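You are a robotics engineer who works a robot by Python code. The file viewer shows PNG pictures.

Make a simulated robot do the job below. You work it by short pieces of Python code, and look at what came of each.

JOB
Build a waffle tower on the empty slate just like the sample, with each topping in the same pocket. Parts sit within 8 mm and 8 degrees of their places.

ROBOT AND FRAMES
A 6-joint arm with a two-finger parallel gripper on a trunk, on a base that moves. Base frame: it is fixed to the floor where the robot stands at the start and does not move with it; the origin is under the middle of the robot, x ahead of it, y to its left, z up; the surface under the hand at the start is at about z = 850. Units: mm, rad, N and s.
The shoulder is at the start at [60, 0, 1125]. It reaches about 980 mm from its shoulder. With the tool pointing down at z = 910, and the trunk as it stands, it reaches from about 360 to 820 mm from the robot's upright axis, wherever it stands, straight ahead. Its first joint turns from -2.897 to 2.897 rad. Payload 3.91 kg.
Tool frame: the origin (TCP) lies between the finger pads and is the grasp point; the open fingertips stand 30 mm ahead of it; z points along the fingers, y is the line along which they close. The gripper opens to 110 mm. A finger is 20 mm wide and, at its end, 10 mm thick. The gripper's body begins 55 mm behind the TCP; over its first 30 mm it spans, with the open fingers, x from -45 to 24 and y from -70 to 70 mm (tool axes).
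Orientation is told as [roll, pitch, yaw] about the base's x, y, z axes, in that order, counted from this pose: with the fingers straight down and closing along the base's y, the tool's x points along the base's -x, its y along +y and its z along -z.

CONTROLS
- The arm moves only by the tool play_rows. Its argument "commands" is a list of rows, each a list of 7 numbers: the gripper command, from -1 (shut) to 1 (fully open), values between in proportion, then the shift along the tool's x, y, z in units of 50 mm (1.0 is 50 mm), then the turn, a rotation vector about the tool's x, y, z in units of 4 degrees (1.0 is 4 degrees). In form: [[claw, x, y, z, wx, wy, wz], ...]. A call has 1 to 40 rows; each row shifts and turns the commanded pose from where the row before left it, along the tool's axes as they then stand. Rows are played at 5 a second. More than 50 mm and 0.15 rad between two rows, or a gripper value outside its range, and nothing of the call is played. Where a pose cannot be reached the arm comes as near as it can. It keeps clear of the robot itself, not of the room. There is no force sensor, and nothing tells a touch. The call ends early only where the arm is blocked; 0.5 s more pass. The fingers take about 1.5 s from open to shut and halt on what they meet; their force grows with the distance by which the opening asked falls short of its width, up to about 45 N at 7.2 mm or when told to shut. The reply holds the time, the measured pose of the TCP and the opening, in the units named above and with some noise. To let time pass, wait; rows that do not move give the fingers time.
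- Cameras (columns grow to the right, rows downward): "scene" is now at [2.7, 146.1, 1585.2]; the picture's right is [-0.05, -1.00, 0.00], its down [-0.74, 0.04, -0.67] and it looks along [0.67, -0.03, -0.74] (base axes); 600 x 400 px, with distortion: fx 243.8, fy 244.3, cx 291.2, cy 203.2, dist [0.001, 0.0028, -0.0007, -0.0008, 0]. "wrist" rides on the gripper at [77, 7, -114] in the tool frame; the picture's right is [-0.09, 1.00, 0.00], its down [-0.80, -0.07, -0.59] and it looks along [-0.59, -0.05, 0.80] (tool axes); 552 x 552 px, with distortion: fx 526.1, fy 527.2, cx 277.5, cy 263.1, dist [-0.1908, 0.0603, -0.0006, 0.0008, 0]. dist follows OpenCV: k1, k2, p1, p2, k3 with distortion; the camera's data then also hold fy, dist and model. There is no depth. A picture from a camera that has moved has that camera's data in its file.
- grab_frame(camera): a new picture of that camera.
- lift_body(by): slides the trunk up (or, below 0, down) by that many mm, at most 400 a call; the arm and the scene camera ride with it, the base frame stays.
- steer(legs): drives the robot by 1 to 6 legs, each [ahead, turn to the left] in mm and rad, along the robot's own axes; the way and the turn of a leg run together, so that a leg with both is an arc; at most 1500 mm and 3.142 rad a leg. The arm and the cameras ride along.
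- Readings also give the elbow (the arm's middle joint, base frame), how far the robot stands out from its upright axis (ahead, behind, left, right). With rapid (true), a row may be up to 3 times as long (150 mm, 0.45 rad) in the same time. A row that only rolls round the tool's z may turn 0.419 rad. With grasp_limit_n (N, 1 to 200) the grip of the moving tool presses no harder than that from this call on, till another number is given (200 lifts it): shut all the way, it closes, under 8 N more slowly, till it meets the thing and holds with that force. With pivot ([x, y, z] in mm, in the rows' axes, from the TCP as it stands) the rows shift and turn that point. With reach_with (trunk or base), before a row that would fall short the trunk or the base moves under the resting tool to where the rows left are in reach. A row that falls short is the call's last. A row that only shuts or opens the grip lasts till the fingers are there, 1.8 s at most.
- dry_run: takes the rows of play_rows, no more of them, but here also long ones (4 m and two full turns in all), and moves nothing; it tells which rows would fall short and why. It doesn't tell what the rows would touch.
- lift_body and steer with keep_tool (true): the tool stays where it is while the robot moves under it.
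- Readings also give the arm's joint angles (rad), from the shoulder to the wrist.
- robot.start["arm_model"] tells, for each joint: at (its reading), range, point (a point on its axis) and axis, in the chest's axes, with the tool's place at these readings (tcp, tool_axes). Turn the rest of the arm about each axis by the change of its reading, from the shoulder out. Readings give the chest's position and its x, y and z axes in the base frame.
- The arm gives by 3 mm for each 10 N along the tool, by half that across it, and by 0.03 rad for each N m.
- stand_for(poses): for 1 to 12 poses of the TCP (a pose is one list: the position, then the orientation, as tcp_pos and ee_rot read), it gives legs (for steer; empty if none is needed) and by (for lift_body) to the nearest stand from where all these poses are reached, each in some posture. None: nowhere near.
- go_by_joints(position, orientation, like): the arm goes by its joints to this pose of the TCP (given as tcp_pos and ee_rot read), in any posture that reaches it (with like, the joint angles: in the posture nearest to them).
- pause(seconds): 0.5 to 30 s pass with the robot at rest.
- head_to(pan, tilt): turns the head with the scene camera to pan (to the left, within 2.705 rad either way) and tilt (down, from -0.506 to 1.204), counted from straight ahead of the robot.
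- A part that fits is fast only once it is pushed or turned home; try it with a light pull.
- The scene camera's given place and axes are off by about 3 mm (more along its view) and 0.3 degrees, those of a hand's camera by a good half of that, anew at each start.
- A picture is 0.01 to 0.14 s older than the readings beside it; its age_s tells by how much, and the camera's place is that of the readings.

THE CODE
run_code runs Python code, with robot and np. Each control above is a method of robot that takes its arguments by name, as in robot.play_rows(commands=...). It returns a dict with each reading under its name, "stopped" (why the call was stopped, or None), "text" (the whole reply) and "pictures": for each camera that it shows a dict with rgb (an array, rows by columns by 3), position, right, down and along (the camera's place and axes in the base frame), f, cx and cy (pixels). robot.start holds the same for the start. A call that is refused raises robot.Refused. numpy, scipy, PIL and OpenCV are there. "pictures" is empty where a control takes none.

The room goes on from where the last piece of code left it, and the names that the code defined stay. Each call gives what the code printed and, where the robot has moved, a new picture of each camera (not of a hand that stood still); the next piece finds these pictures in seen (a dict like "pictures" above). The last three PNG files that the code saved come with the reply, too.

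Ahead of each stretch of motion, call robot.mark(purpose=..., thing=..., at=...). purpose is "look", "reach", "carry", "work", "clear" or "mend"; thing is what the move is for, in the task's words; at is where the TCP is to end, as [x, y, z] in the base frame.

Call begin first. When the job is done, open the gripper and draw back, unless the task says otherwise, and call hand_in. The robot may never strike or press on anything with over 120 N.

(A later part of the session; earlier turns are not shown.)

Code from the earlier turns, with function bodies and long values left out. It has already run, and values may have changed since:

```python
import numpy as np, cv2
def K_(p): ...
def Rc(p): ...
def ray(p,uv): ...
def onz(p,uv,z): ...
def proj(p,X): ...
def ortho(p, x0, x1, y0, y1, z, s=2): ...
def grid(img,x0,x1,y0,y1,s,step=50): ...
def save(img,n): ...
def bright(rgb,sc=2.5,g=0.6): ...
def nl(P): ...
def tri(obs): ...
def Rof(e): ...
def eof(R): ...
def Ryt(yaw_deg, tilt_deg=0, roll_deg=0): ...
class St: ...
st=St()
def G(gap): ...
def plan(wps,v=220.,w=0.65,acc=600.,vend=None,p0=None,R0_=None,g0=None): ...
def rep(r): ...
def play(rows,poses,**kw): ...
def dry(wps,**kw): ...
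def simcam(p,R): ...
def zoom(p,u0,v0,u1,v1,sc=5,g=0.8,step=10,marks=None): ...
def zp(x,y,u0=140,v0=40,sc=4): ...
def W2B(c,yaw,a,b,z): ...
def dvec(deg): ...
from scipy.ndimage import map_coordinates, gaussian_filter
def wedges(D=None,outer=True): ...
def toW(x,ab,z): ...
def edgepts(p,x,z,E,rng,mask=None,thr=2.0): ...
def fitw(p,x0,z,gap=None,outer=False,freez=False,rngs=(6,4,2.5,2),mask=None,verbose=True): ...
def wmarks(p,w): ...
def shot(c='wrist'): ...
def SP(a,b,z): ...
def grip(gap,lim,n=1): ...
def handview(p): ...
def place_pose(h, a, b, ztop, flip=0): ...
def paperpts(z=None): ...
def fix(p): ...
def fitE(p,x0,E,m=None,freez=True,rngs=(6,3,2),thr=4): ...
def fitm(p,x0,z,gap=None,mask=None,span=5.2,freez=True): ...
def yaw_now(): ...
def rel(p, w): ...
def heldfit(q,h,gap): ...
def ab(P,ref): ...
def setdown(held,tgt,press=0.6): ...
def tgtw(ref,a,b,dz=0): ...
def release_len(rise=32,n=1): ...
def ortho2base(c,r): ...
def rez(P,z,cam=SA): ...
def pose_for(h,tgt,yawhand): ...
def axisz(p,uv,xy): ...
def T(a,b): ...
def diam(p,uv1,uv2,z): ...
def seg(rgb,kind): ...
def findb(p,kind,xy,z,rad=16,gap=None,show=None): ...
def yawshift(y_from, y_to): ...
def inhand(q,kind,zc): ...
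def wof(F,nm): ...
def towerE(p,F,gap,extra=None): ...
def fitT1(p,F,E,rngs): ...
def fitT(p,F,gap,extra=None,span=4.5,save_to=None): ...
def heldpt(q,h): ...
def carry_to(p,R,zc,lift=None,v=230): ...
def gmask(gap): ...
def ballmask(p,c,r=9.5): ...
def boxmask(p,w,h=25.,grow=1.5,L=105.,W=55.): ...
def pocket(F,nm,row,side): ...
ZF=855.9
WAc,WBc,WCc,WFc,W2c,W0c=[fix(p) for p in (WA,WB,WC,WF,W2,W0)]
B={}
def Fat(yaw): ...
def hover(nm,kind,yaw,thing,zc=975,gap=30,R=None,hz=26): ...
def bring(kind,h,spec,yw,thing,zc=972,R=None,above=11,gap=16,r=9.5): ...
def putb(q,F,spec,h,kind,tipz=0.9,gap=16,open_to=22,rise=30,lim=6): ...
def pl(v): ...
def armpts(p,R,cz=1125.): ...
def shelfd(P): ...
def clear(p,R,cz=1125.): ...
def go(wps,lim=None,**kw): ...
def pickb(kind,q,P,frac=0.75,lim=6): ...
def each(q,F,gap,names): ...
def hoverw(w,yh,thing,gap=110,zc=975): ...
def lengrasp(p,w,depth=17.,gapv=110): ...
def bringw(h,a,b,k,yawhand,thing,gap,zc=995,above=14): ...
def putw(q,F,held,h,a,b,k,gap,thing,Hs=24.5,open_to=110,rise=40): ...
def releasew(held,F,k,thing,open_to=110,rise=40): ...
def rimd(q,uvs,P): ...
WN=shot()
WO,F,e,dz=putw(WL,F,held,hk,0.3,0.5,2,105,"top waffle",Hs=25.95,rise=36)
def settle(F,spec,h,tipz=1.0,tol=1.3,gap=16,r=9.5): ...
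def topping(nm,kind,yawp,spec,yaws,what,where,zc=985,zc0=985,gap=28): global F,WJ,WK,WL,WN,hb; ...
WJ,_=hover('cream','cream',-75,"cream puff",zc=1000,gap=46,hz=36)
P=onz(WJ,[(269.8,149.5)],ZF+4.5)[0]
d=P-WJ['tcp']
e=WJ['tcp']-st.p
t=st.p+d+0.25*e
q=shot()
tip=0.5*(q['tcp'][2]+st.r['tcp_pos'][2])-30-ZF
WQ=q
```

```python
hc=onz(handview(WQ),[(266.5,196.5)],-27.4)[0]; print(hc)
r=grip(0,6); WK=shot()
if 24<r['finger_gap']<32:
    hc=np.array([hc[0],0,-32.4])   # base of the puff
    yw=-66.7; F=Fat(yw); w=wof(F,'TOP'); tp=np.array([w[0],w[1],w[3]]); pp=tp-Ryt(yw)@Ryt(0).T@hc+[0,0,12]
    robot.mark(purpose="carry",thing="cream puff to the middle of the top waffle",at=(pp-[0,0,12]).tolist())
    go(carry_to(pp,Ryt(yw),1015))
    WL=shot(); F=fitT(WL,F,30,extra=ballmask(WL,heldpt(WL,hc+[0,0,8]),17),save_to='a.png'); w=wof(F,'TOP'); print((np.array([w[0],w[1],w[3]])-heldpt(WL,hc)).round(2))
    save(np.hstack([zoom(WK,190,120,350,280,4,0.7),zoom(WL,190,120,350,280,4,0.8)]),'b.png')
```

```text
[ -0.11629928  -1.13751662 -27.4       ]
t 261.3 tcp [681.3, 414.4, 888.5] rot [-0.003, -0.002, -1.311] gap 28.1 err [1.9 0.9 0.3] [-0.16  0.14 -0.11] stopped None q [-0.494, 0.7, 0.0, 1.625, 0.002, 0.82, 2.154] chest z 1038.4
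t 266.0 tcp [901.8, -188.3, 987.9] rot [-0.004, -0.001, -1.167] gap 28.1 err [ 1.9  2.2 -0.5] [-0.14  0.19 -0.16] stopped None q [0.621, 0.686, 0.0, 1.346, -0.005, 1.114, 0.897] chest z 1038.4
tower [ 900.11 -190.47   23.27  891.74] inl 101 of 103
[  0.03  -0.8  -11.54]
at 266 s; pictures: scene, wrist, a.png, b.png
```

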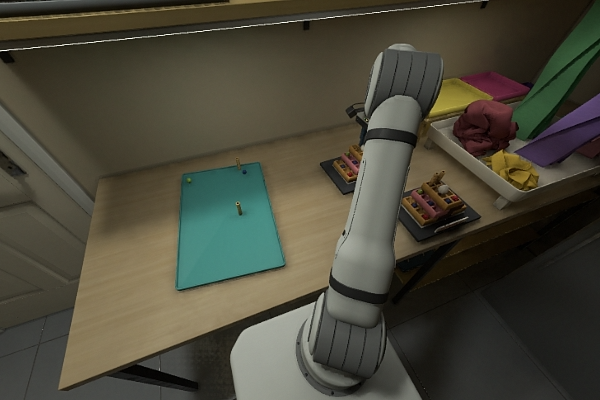

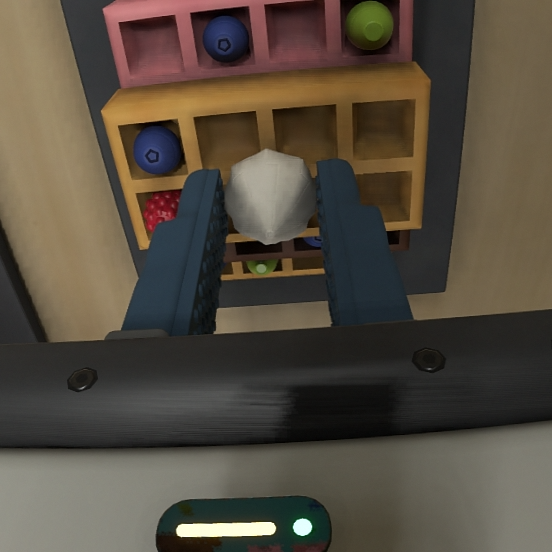

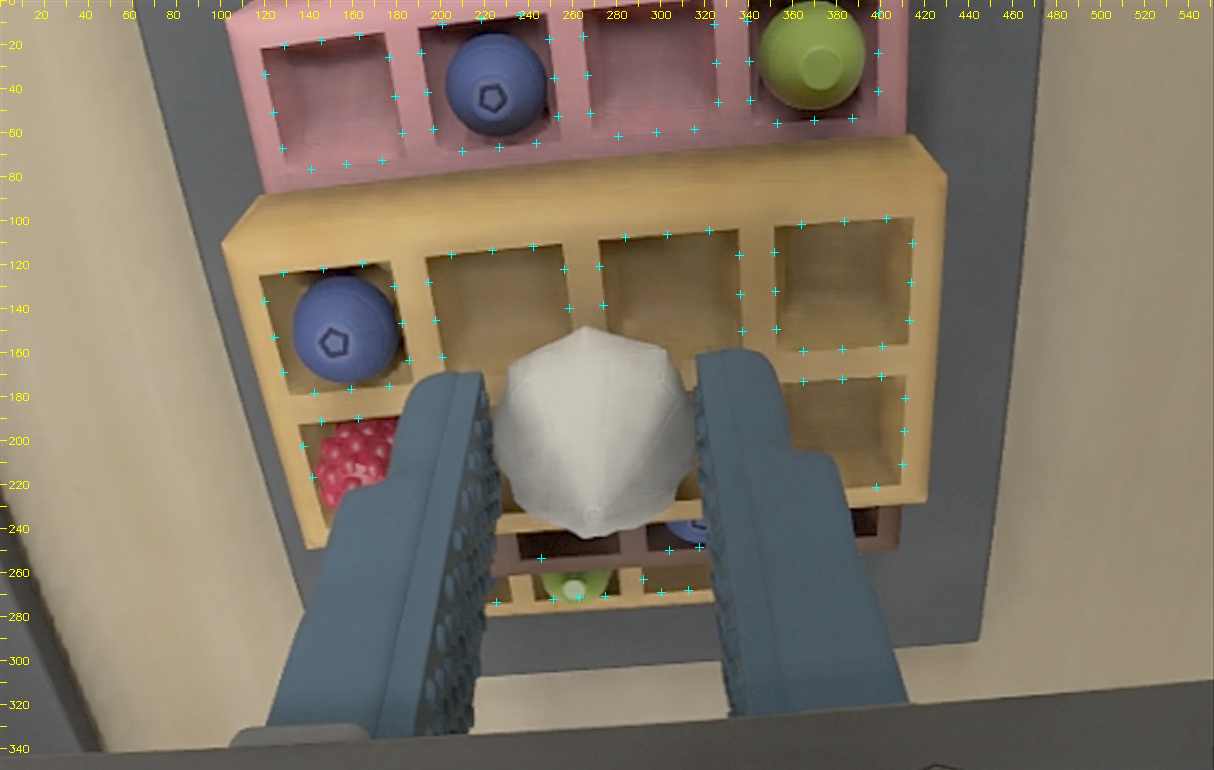

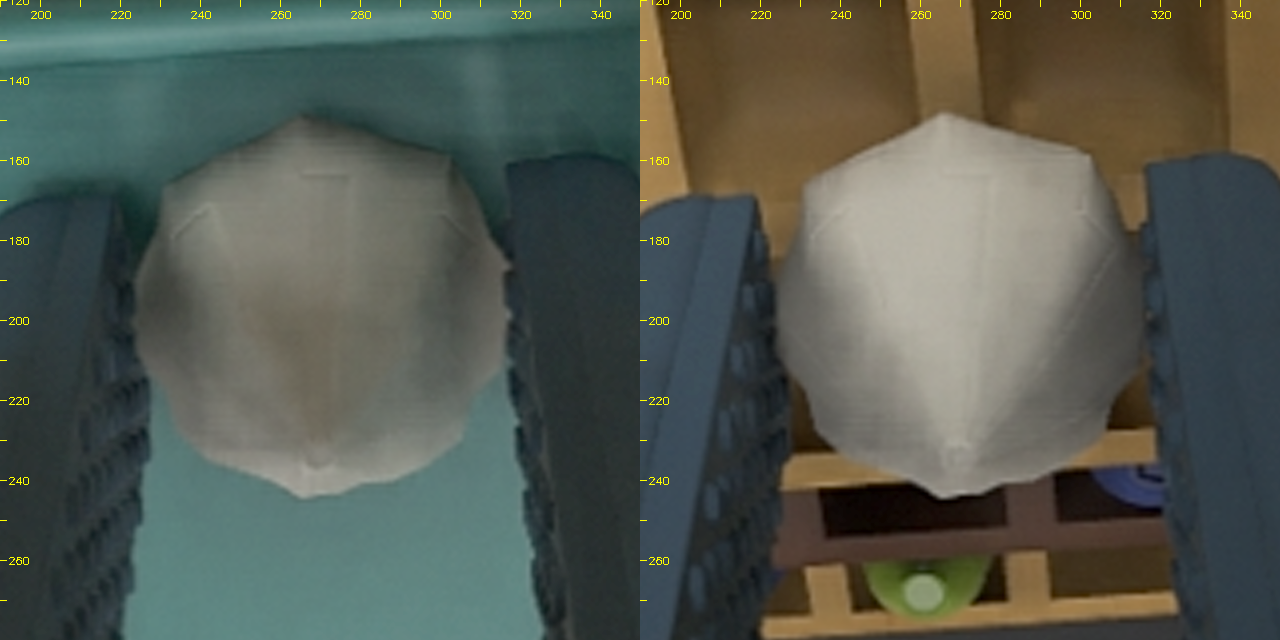

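```python
hc=onz(handview(WL),[(270,193.3)],-27.6)[0]; hc=np.array([hc[0],0,-32.4])
def offc(q,F): w=wof(F,'TOP'); return np.array([w[0],w[1],w[3]])-heldpt(q,hc)
d=offc(WL,F); d[2]-=0.3
go([(st.p+[d[0],d[1],0.3*d[2]],None,None,2),(st.p+d,None,None)],v=35)
q=shot(); F=fitT(q,F,30,extra=ballmask(q,heldpt(q,hc+[0,0,8]),17),span=0); d=offc(q,F); print('left',d.round(2))
if np.linalg.norm(d[:2])<2.5 and d[2]>-1.6:
    robot.mark(purpose="clear",thing="cream puff",at=(st.p+[0,0,38]).tolist())
    grip(35,6); go([(st.p+[0,0,38],None,None)],v=110)
    WN=shot(); F=fitT(WN,F,35,span=0); w=wof(F,'TOP')
    save(zoom(WN,100,40,440,260,3.5,0.8,marks=proj(WN,[[w[0],w[1],w[3]+27.6],[w[0],w[1],w[3]+4.5]])),'a.png')
```

```text
t 267.1 tcp [901.8, -191.0, 977.2] rot [-0.002, -0.001, -1.167] gap 28.1 err [1.6 1.2 0.6] [-0.1   0.08 -0.16] stopped None q [0.623, 0.7, 0.0, 1.349, -0.005, 1.094, 0.894] chest z 1038.5
tower [ 901.24 -191.33   23.16  892.77] inl 98 of 102
left [-0.56  0.41 -1.43]
t 268.0 tcp [902.4, -191.3, 975.0] rot [-0.004, -0.001, -1.167] gap 34.1 err [ 2.2  0.9 -1.6] [-0.14  0.19 -0.16] stopped None q [0.623, 0.702, 0.0, 1.351, -0.005, 1.091, 0.895] chest z 1038.4
t 269.1 tcp [901.0, -191.0, 1015.9] rot [-0.004, -0.001, -1.169] gap 34.1 err [0.8 1.2 1.3] [-0.14  0.19 -0.28] stopped None q [0.623, 0.665, 0.0, 1.306, -0.005, 1.173, 0.895] chest z 1038.4
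tower [ 900.14 -191.22   23.18  891.38] inl 92 of 137
at 269 s; pictures: scene, wrist, a.png
```

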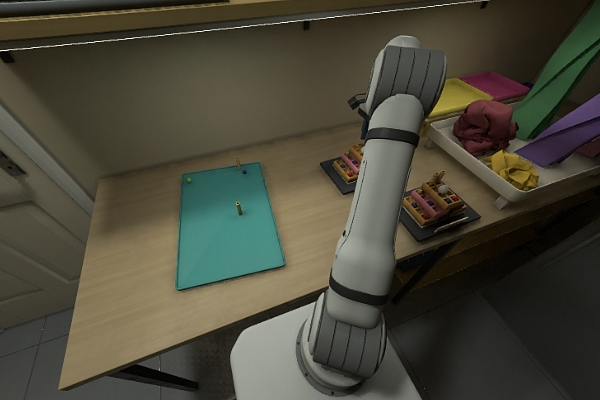

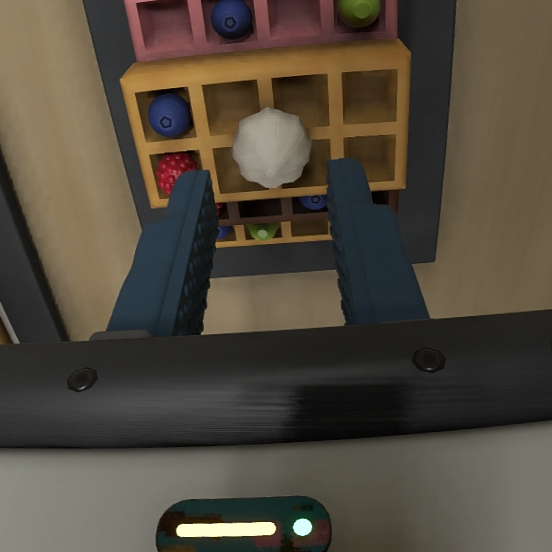

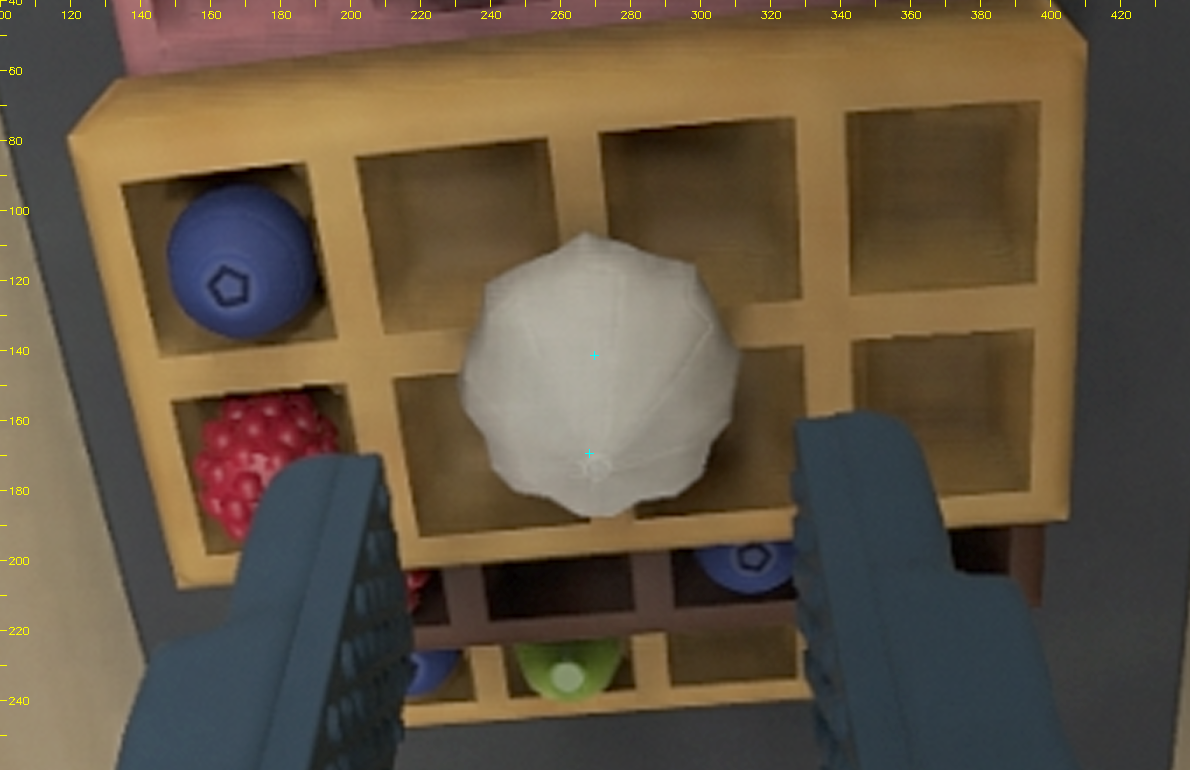

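```python
B['s1']=np.array([686.5,244.5,ZF])+yawshift(-70,20)
WJ,_=hover('s1','stick',-66.7,"wafer roll for the top waffle, right",zc=1015,gap=26,hz=66)
save(zoom(WJ,200,70,340,240,6,0.7),'a.png')
```

```text
17 every row is in reach
t 272.7 tcp [689.9, 247.5, 952.7] rot [-0.004, -0.003, -1.169] gap 26.3 err [3.4 3.1 0.8] [-0.25  0.14 -0.28] stopped None q [-0.244, 0.394, 0.0, 1.962, -0.002, 0.791, 1.761] chest z 1038.5
at 273 s; pictures: scene, wrist, a.png
```

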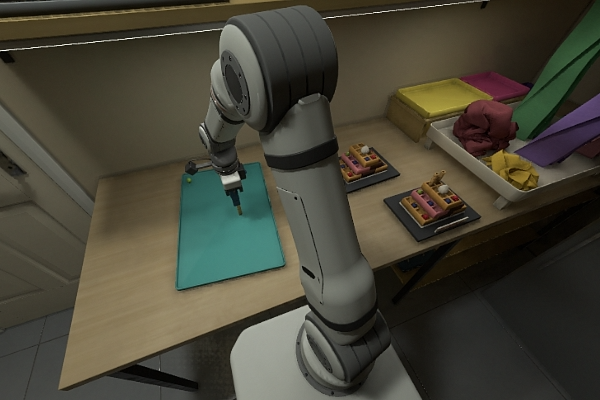

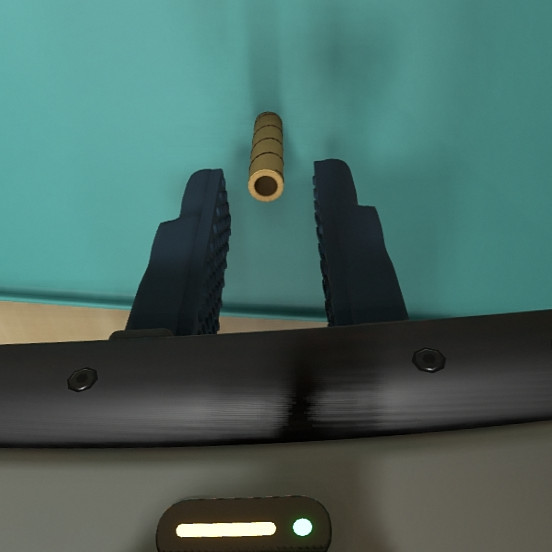

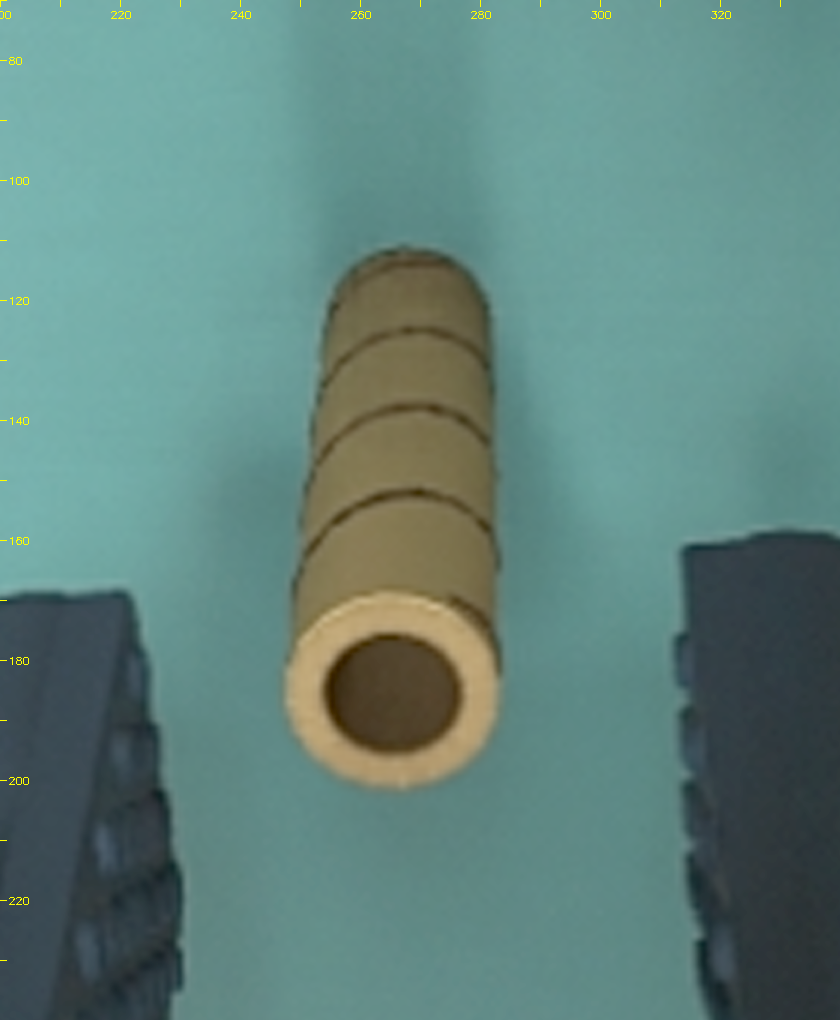

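```python
def stickfix(p,top,near,zb):
    N=onz(p,[near],zb)[0]; u=(N-p['position'])*[1,1,0]; u/=np.linalg.norm(u); C=N+6*u
    z,e,t=axisz(p,top,C[:2]); return C,z-zb,e
for zb in (855,856,857): print(stickfix(WJ,(265.5,185.3),(268,111.3),zb))
print(diam(WJ,(247.5,185.3),(283.3,185.3),910))
C,Lk,_=stickfix(WJ,(265.5,185.3),(268,111.3),855.5)
def findring(p,P,rad=30):
    # dark hole of the roll's top
    u=proj(p,[P])[0]; a=gaussian_filter(p['rgb'].astype(float),(0.7,0.7,0)); x0,y0=int(u[0]-rad),int(u[1]-rad); c=a[y0:y0+2*rad,x0:x0+2*rad]
    R_=c[...,0]; best=None; s_=530/np.linalg.norm(P-p['position'])
    yy,xx=np.mgrid[:2*rad,:2*rad]; k=abs(ray(p,[u])[0][2])
    for cy in np.arange(12,2*rad-12,0.5):
        for cx in np.arange(12,2*rad-12,0.5):
            rr=np.hypot(xx-cx,(yy-cy)/k)/s_; sc=R_[(rr>4.3)&(rr<5.5)].mean()-R_[(rr>2.2)&(rr<3.5)].mean()
            if best is None or sc>best[0]: best=(sc,cx+x0,cy+y0)
    print('ring',np.round(best,1)); return np.array(best[1:])
findring(WJ,C+[0,0,Lk],26)
def picks(q,C):
    d=C-q['tcp']; e=q['tcp']-st.p; t=st.p+d+0.25*e; t[2]=ZF+30+27
    go([(np.r_[t[:2],st.p[2]-8],None,None,4),(t,None,None)],v=60)
    q2=shot(); tip=0.5*(q2['tcp'][2]+st.r['tcp_pos'][2])-30-855.5; Hq=handview(q2); zt=-30-tip+Lk
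    h=onz(Hq,[findring(Hq,np.array([0,0,zt]),34)],zt)[0]; print('tip',tip,'top in hand',h.round(1))
    if abs(h[0])>4 or abs(h[1])>3.5: raise RuntimeError('roll not centred')
    if abs(h[1])>1.2: go([(st.p+0.9*h[1]*dvec(yaw_now()+90),None,None)],v=20)
    r=grip(0,6); q3=shot()
    if not 9<r['finger_gap']<14: raise RuntimeError('gap')
    return q3,tip
WK,tipS=picks(WJ,C)
save(zoom(WK,200,110,340,300,5,0.7),'a.png')
```

```text
(array([687.62527973, 243.20307167, 855.        ]), np.float64(54.050493655508035), np.float64(0.48760785789527716))
(array([687.53194005, 243.56163319, 856.        ]), np.float64(53.74129896337661), np.float64(0.48546155281019865))
(array([687.43860037, 243.92019472, 857.        ]), np.float64(53.43210427124518), np.float64(0.4833152477250029))
11.958433865174065
ring [110.7 265.5 185.5]
t 274.1 tcp [687.9, 241.4, 913.2] rot [-0.004, -0.001, -1.167] gap 26.3 err [1.9 0.8 0.3] [-0.14  0.19 -0.16] stopped None q [-0.237, 0.452, 0.0, 2.002, -0.002, 0.691, 1.754] chest z 1038.4
ring [ 69.1 272.5 240.5]
tip 27.742551283339026 top in hand [ 0.4  0.8 -3.8]
t 275.8 tcp [688.3, 241.6, 913.6] rot [-0.004, -0.003, -1.167] gap 11.0 err [2.3 1.  0.7] [-0.25  0.14 -0.16] stopped None q [-0.237, 0.454, 0.0, 2.0, -0.002, 0.695, 1.754] chest z 1038.4
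at 276 s; pictures: scene, wrist, a.png
```

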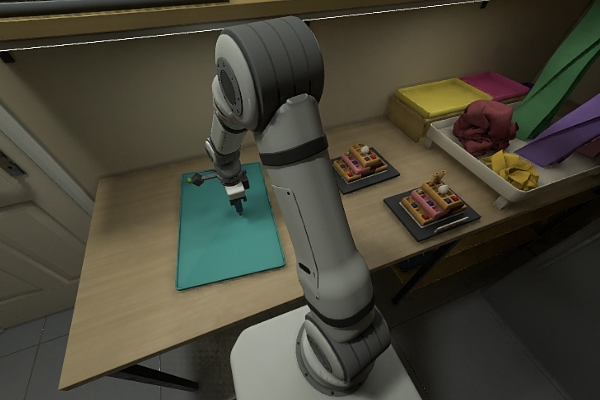

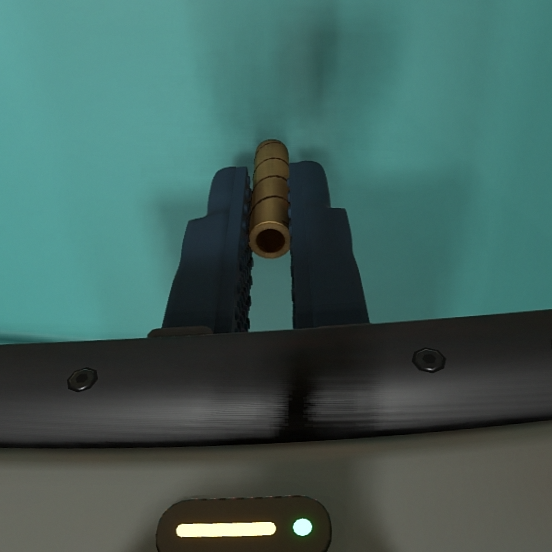

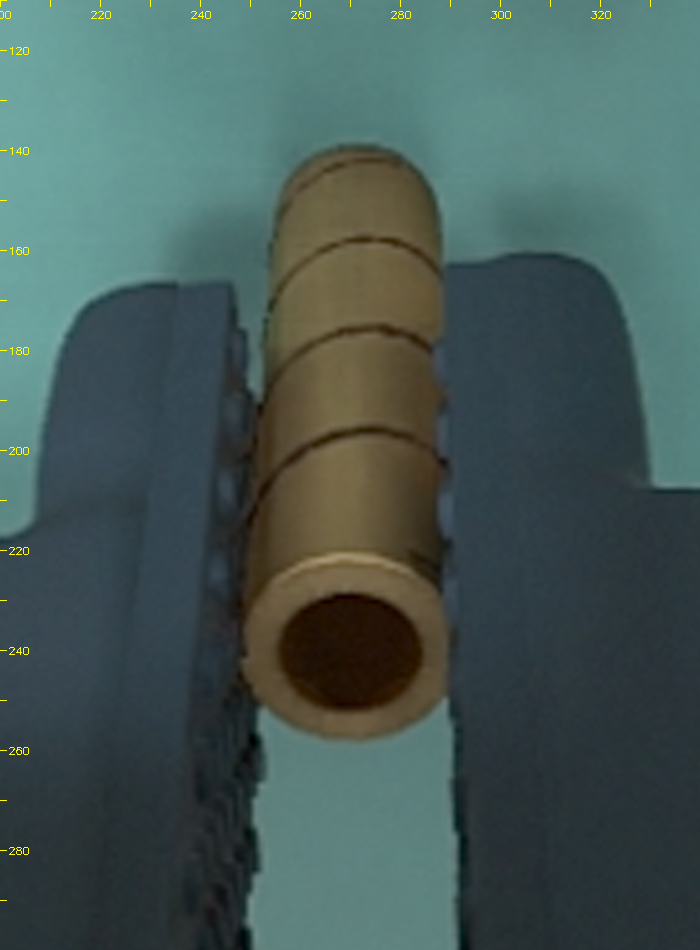

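```python
def stickmask(p,h):
    m=np.ones((552,552),np.uint8)
    for dz in np.linspace(0,54,12): m*=ballmask(p,heldpt(p,h+[0,0,dz]),7.5)
    return m
def creammask(p,F):
    w=wof(F,'TOP'); c=np.array([w[0],w[1],w[3]]); return ballmask(p,c+[0,0,6],17.5)*ballmask(p,c+[0,0,18],10)
def brings(h,spec,thing,z1=1000):
    yw=-66.7; F=Fat(yw); tp=pocket(F,*spec); pp=tp-Ryt(yw)@Ryt(0).T@h+[0,0,7]
    robot.mark(purpose="carry",thing=thing,at=(pp-[0,0,17]).tolist())
    wps=carry_to(pp,Ryt(yw),1040); wps[0]=(np.r_[st.p[:2],z1],None,None,45); wps[1]=(wps[1][0]+[0,0,5],)+wps[1][1:]
    go(wps)
    q=shot(); F=fitT(q,F,12,extra=stickmask(q,h)*creammask(q,F),save_to='a.png'); print('pocket - base',(pocket(F,*spec)-heldpt(q,h)).round(2),'err',(q['tcp']-st.p).round(1)); return q,F
Hk=handview(WK); hs,L2,e=stickfix(Hk,(270,240),(272,138.5),-30-tipS); print(hs,L2,e)
WL,F=brings(hs,('TOP',4,-1),"wafer roll to the top waffle, back right pocket")
save(np.hstack([zoom(WK,200,110,340,300,4,0.7),zoom(WL,200,110,340,300,4,0.7)]),'b.png')
```

```text
[ -0.17598886   0.17926894 -57.74255128] 54.46286367141535 0.04693923671301247
t 279.6 tcp [940.2, -185.9, 1008.8] rot [-0.002, 0.0, -1.167] gap 10.9 err [1.1 1.3 0.1] [-0.05  0.11 -0.16] stopped None q [0.602, 0.77, 0.0, 1.133, -0.002, 1.243, 0.915] chest z 1038.4
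tower [ 898.88 -191.24   23.15  891.99] inl 88 of 109
pocket - base [-0.04 -0.41 -7.36] err [-1.1  0.4  0.4]
at 280 s; pictures: scene, wrist, a.png, b.png
```

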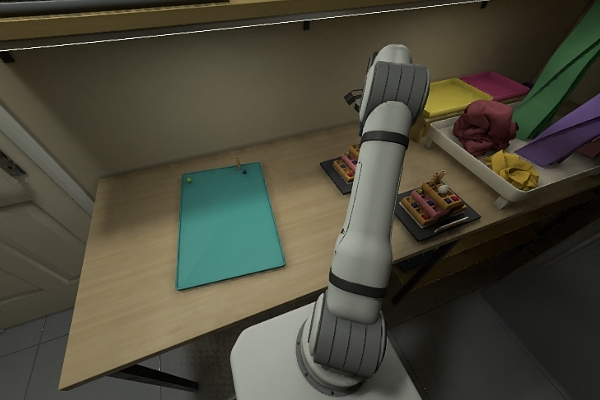

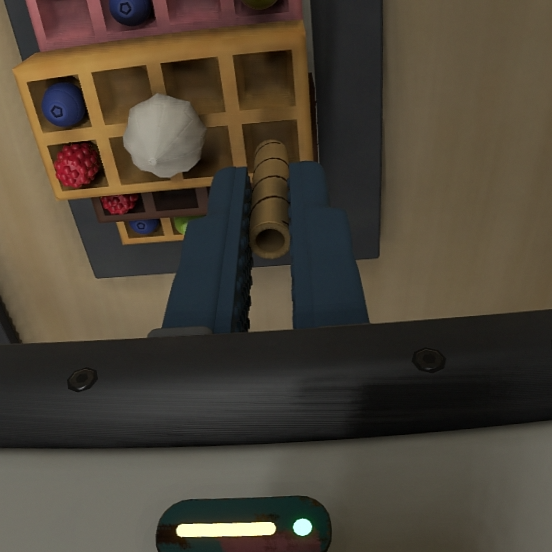

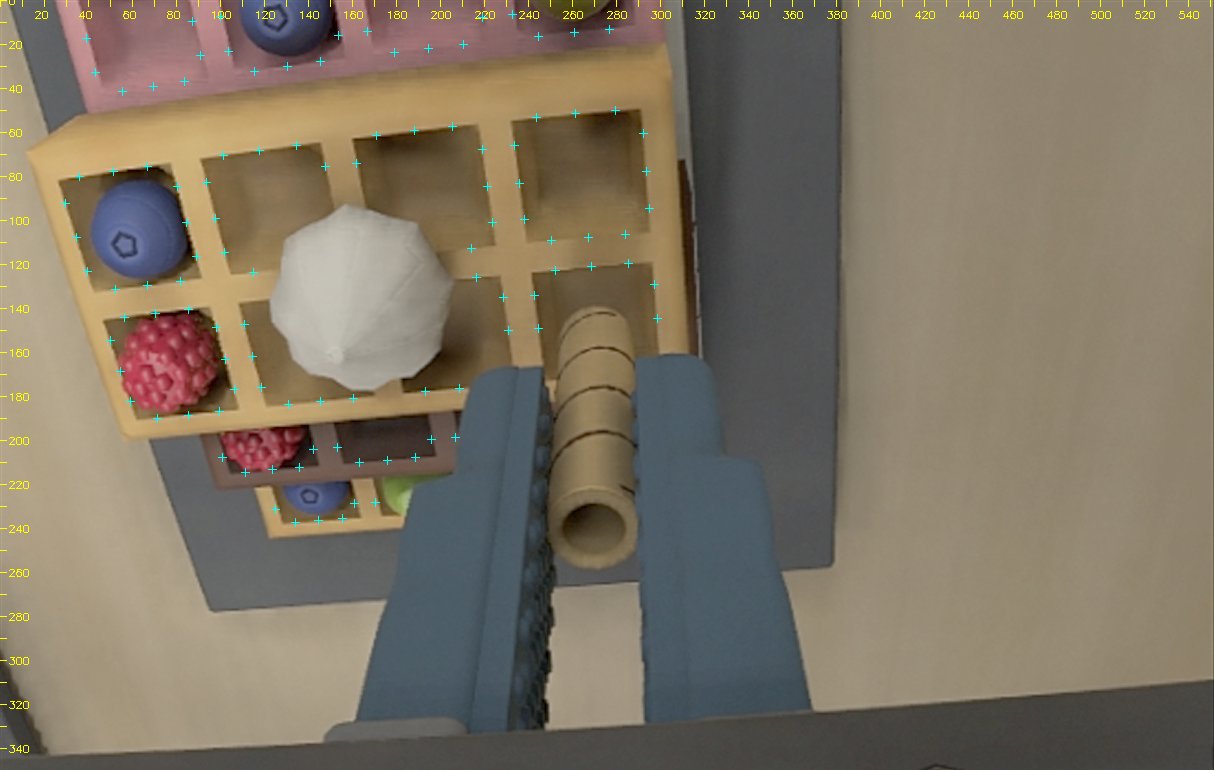

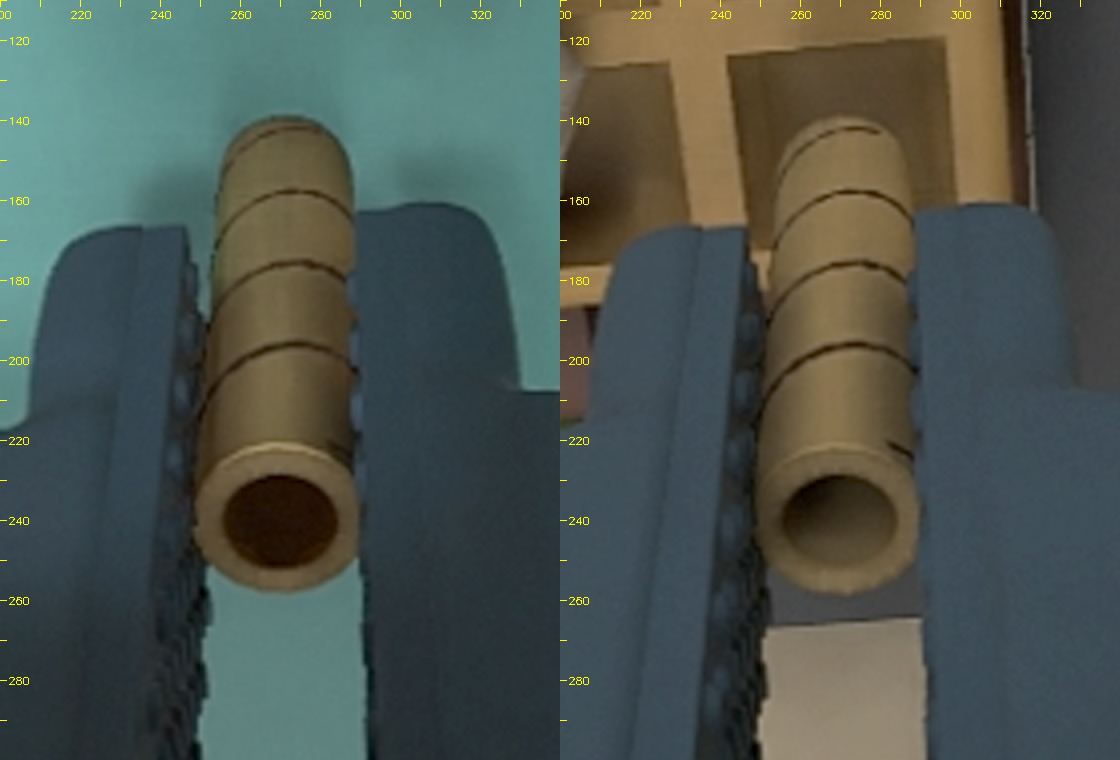

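```python
def topfit(q,F,h,gap=12):
    w=wof(F,'TOP'); m=creammask(q,F)*(stickmask(q,h) if h is not None else 1)
    w2=fitm(q,w[:3],w[3],gap,mask=m,span=0); return w2
def offs_(q,F,h,spec):
    w=topfit(q,F,h); tp=tgtw(w,(spec[1]-2.5)*25,spec[2]*12.5); return np.array([tp[0],tp[1],tp[3]])-heldpt(q,h)
spec=('TOP',4,-1)
d=offs_(WL,F,hs,spec); print(d.round(2)); d[2]-=10.6
go([(st.p+[d[0],d[1],0.3*d[2]],None,None,2),(st.p+d,None,None)],v=30)
q=shot(); d=offs_(q,F,hs,spec); print('rim centre - base',d.round(2),'err',(q['tcp']-st.p).round(1)); Hq=handview(q); findring(Hq,hs+[0,0,54.4],24)
save(zoom(q,180,90,360,290,5,0.7),'b.png')
```

```text
fitm [ 898.36 -190.43   23.16  943.92] inl 68 of 68 med 0.1
[-0.09 -0.52 -7.44]
t 280.7 tcp [940.2, -186.3, 992.3] rot [-0.002, 0.0, -1.167] gap 10.9 err [1.2 1.4 1.6] [-0.05  0.11 -0.16] stopped None q [0.602, 0.785, 0.0, 1.148, -0.003, 1.21, 0.915] chest z 1038.6
fitm [ 900.29 -189.9    23.12  944.02] inl 63 of 64 med 0.08
rim centre - base [-0.75 -0.51  8.87] err [1.5 1.5 2.2]
ring [ 36.7 269.5 239.5]
at 281 s; pictures: scene, wrist, b.png
```

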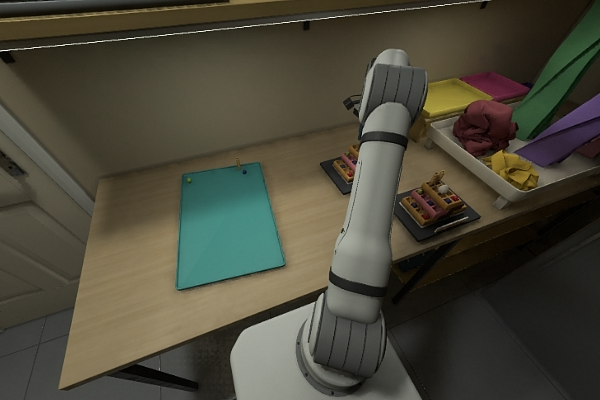

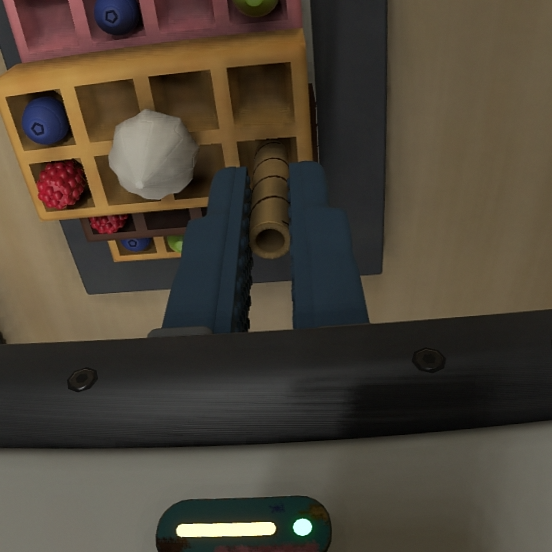

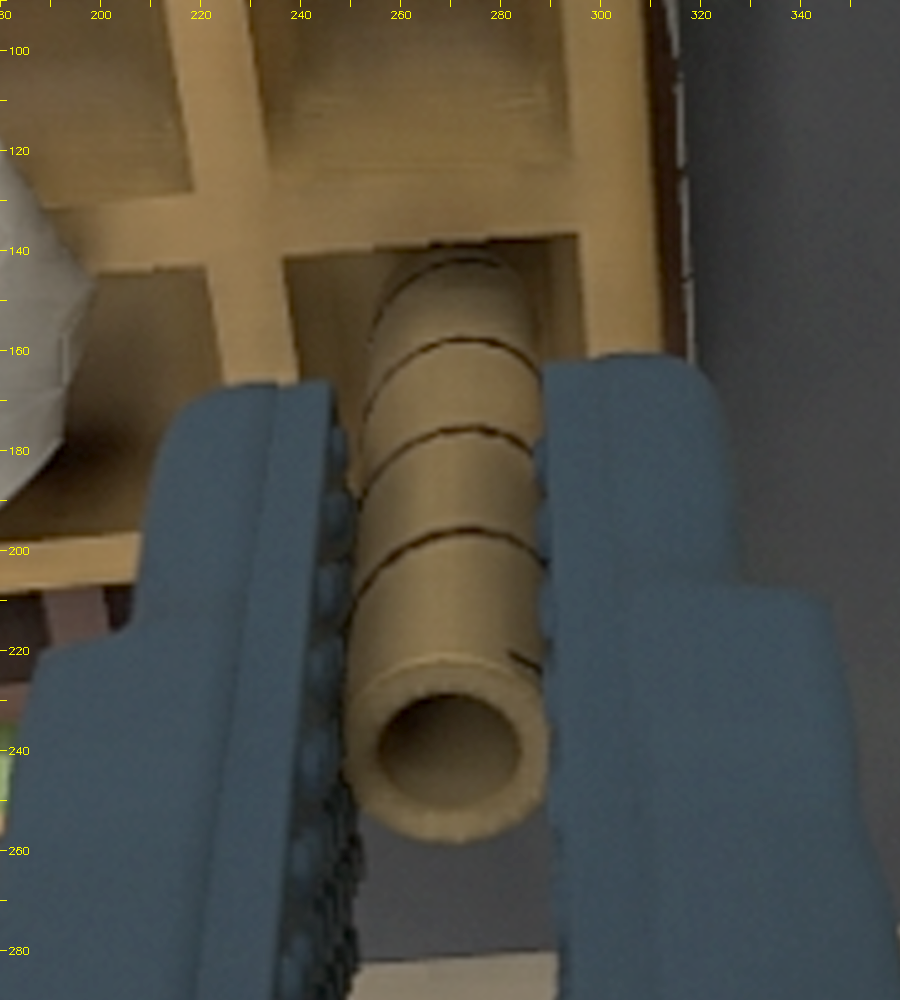

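```python
def release_s(spec):
    robot.mark(purpose="clear",thing="wafer roll",at=(st.p+[0,0,45]).tolist())
    grip(23,6); q1=shot(); go([(st.p+[0,0,32],None,None,3),(st.p+[0,0,45],None,None,0,90)],v=60)
    q=shot(); w=topfit(q,F,None,23); tp=tgtw(w,(spec[1]-2.5)*25,spec[2]*12.5); top=np.array([tp[0],tp[1],tp[3]+45.2])
    Pq=onz(q,[findring(q,top,30)],top[2])[0]; print('top off the pocket axis',ab(Pq,tp).round(1))
    save(np.hstack([zoom(q1,180,70,360,290,3.5,0.7),zoom(q,180,70,360,290,3.5,0.7,marks=proj(q,[top]))]),'b.png'); return q
WN=release_s(spec)
```

```text
t 281.4 tcp [939.5, -188.4, 990.1] rot [-0.004, 0.0, -1.167] gap 23.1 err [ 0.5 -0.7 -0.6] [-0.09  0.21 -0.16] stopped None q [0.602, 0.787, 0.0, 1.152, -0.003, 1.206, 0.915] chest z 1038.4
t 282.8 tcp [940.9, -185.9, 1036.1] rot [-0.002, -0.001, -1.167] gap 23.1 err [1.9 1.8 0.4] [-0.1   0.08 -0.16] stopped None q [0.602, 0.756, 0.0, 1.086, -0.003, 1.304, 0.915] chest z 1038.4
fitm [ 898.09 -190.41   23.17  944.02] inl 74 of 75 med 0.11
ring [ 81.  270.5 169.5]
top off the pocket axis [[ 1. -0.]]
at 283 s; pictures: scene, wrist, b.png
```

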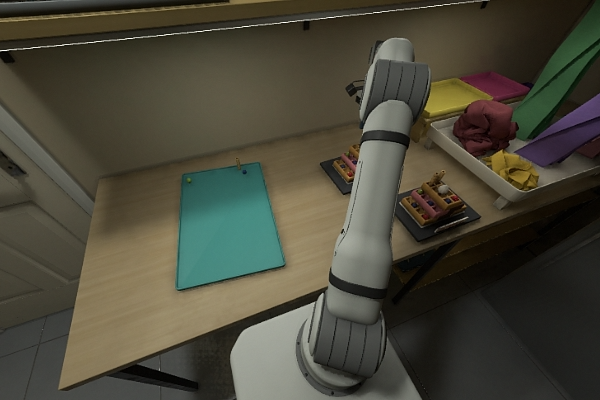

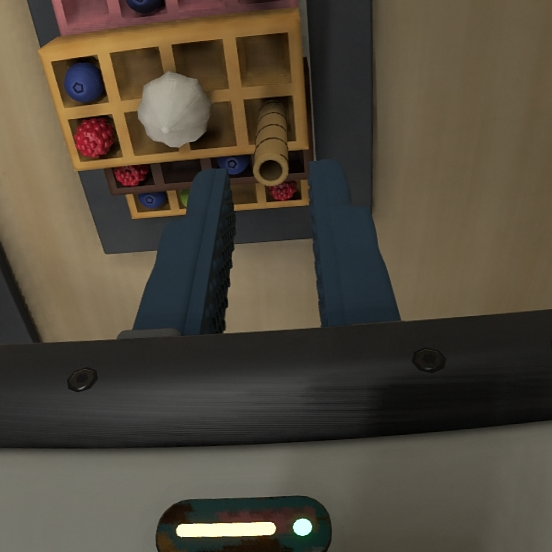

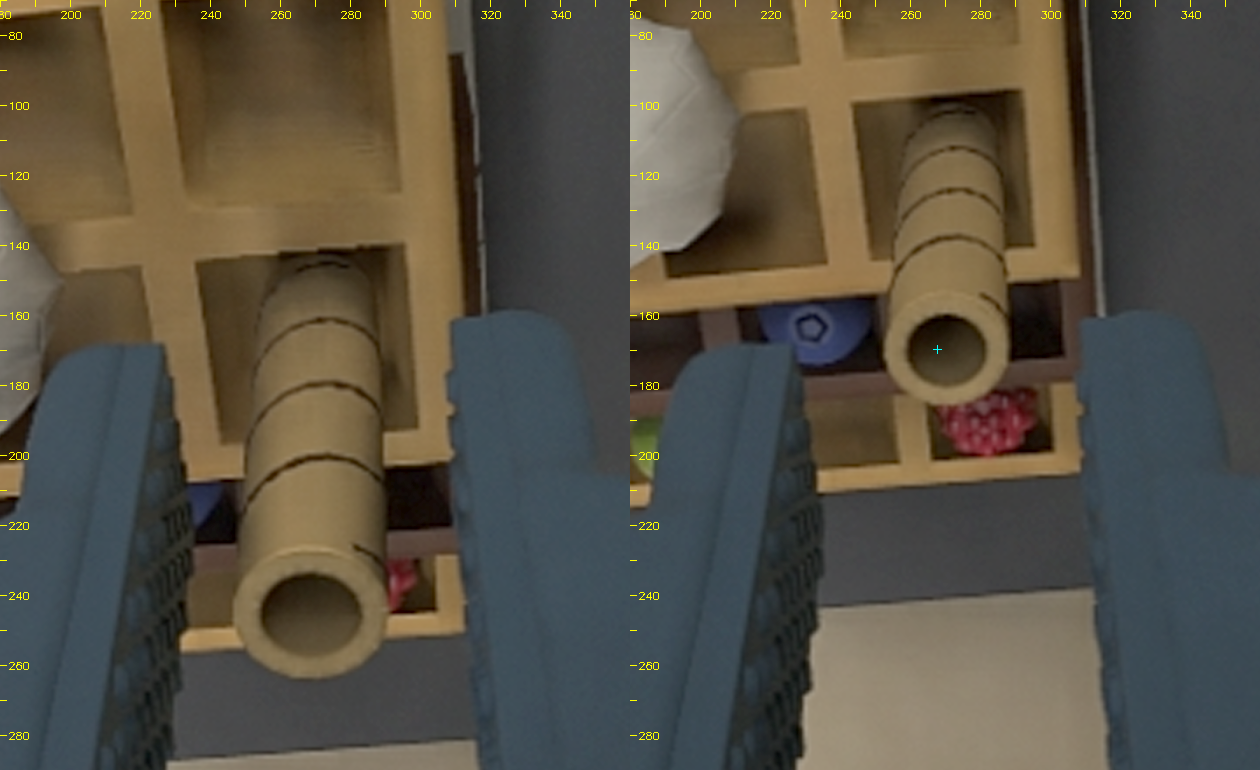

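```python
pb=B['s2']+yawshift(20,-66.7); pb[2]=ZF+30+66
d=pb-st.p; d[2]=0; u=d/np.linalg.norm(d)
wps=[(st.p+90*u+[0,0,2],None,26,50),(np.r_[pb[:2]-50*u[:2],980],Ryt(-66.7),None,55),(np.r_[pb[:2],pb[2]+18],None,None,15,120),(pb,None,None,0,90)]
rows,poses=plan(wps); print(min(clear(p,R,1038.4)[0] for p,R,g in poses))
dd=dry(wps+[(pb-[0,0,39],None,None)])
if 'every row' in dd['text']:
    robot.mark(purpose="reach",thing="wafer roll for the top waffle, left",at=(pb-[0,0,39]).tolist())
    go(wps,lim=200); WJ=shot(); uv=findring(WJ,np.r_[pb[:2],855.5+54],34); C=onz(WJ,[uv],855.5+54)[0]; print(C,C-WJ['tcp'])
    save(zoom(WJ,200,70,340,240,6,0.6,marks=[uv]),'a.png')
```

```text
76
17 every row is in reach
t 286.3 tcp [910.0, 274.8, 950.5] rot [-0.001, -0.001, -1.166] gap 25.6 err [ 2.1 -0.1 -1.4] [-0.08  0.03 -0.11] stopped None q [-0.099, 0.862, 0.0, 1.119, -0.002, 1.161, 1.613] chest z 1038.4
ring [ 84.9 268.  181. ]
[908.86883962 275.96932594 909.5       ] [ -0.31009553  -2.26336247 -41.46218019]
at 286 s; pictures: scene, wrist, a.png
```

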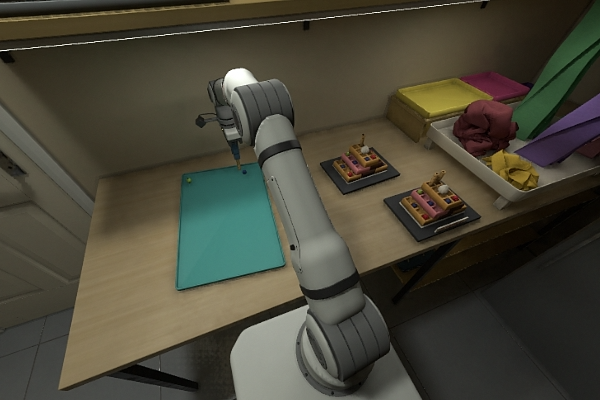

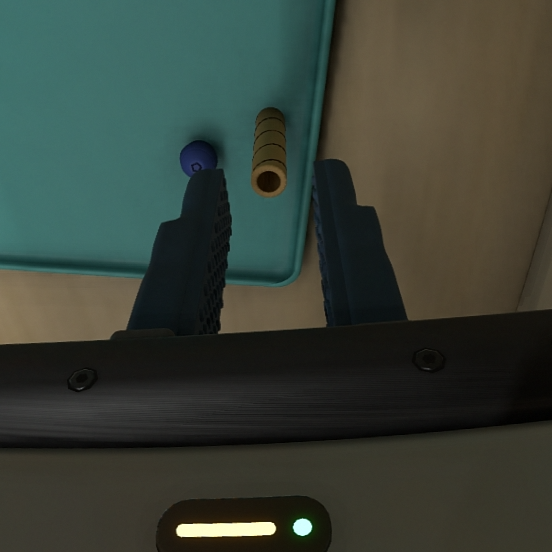

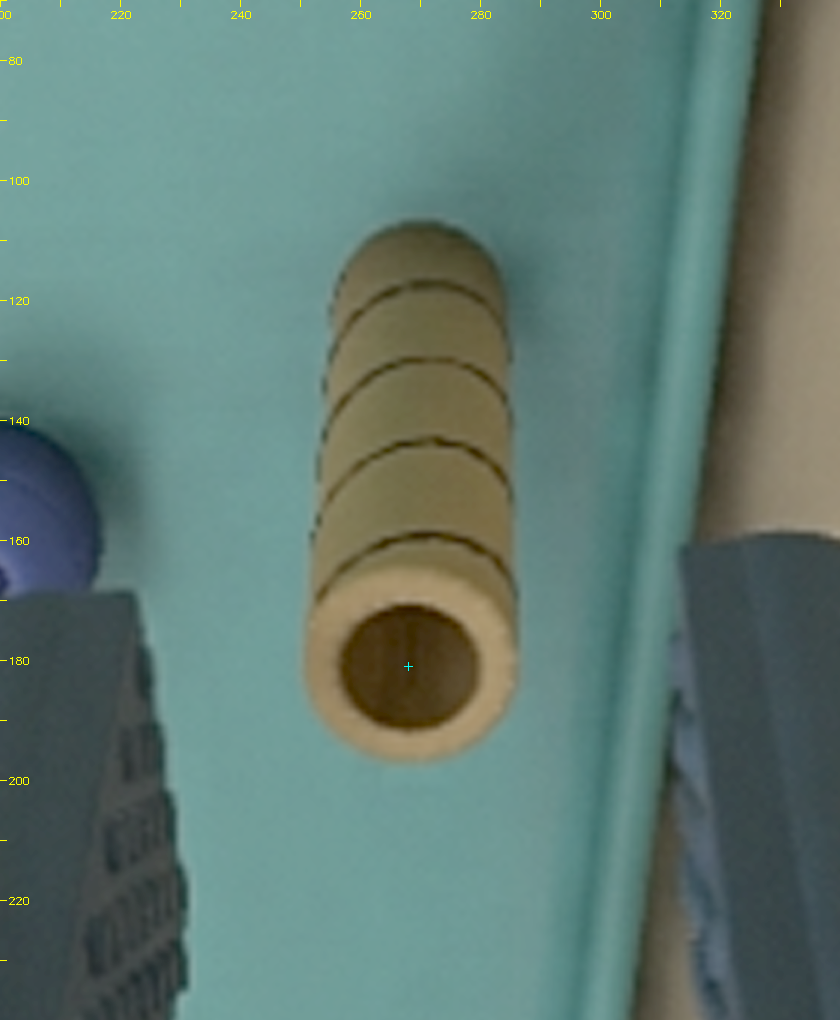

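```python
C,_,_=stickfix(WJ,(268,181),(270.5,106.5),855.5); print(C)
WK,tipS=picks(WJ,C)
Hk=handview(WK); zt=-30-tipS+54.3; top=onz(Hk,[findring(Hk,np.array([0,0,zt]),30)],zt)[0]; hs=np.array([top[0]-0.2,0.1,-30-tipS]); print(top,hs)
spec=('TOP',4,1)
WL,F=brings(hs,spec,"wafer roll to the top waffle, back left pocket",z1=975)
save(np.hstack([zoom(WK,200,110,340,300,4,0.6),zoom(WL,200,110,340,300,4,0.7)]),'b.png')
```

```text
[908.66806166 276.23207471 855.5       ]
t 287.6 tcp [909.6, 275.4, 911.6] rot [-0.003, -0.001, -1.166] gap 25.6 err [ 1.9  1.7 -1.3] [-0.12  0.14 -0.11] stopped None q [-0.098, 0.901, 0.0, 1.154, -0.002, 1.089, 1.611] chest z 1038.4
ring [ 70.2 268.5 244. ]
tip 26.63151121101646 top in hand [ 0.7 -0.3 -2.7]
t 289.3 tcp [909.8, 275.6, 911.9] rot [-0.003, -0.001, -1.166] gap 11.1 err [ 2.1  1.9 -1. ] [-0.12  0.14 -0.11] stopped None q [-0.098, 0.902, 0.0, 1.152, -0.002, 1.091, 1.611] chest z 1038.4
ring [ 30.1 269.  241. ]
[-5.09206595e-01  6.95526397e-04 -2.33151121e+00] [ -0.70920659   0.1        -56.63151121]
t 292.9 tcp [931.4, -164.4, 1007.4] rot [-0.005, 0.001, -1.165] gap 11.0 err [ 2.   0.3 -0.2] [-0.06  0.29 -0.05] stopped None q [0.572, 0.733, 0.0, 1.206, -0.003, 1.206, 0.941] chest z 1038.4
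tower [ 900.97 -191.19   23.1   892.66] inl 96 of 116
pocket - base [-1.22  0.31 -5.98] err [ 2.2 -0.2 -0.4]
at 293 s; pictures: scene, wrist, a.png, b.png
```

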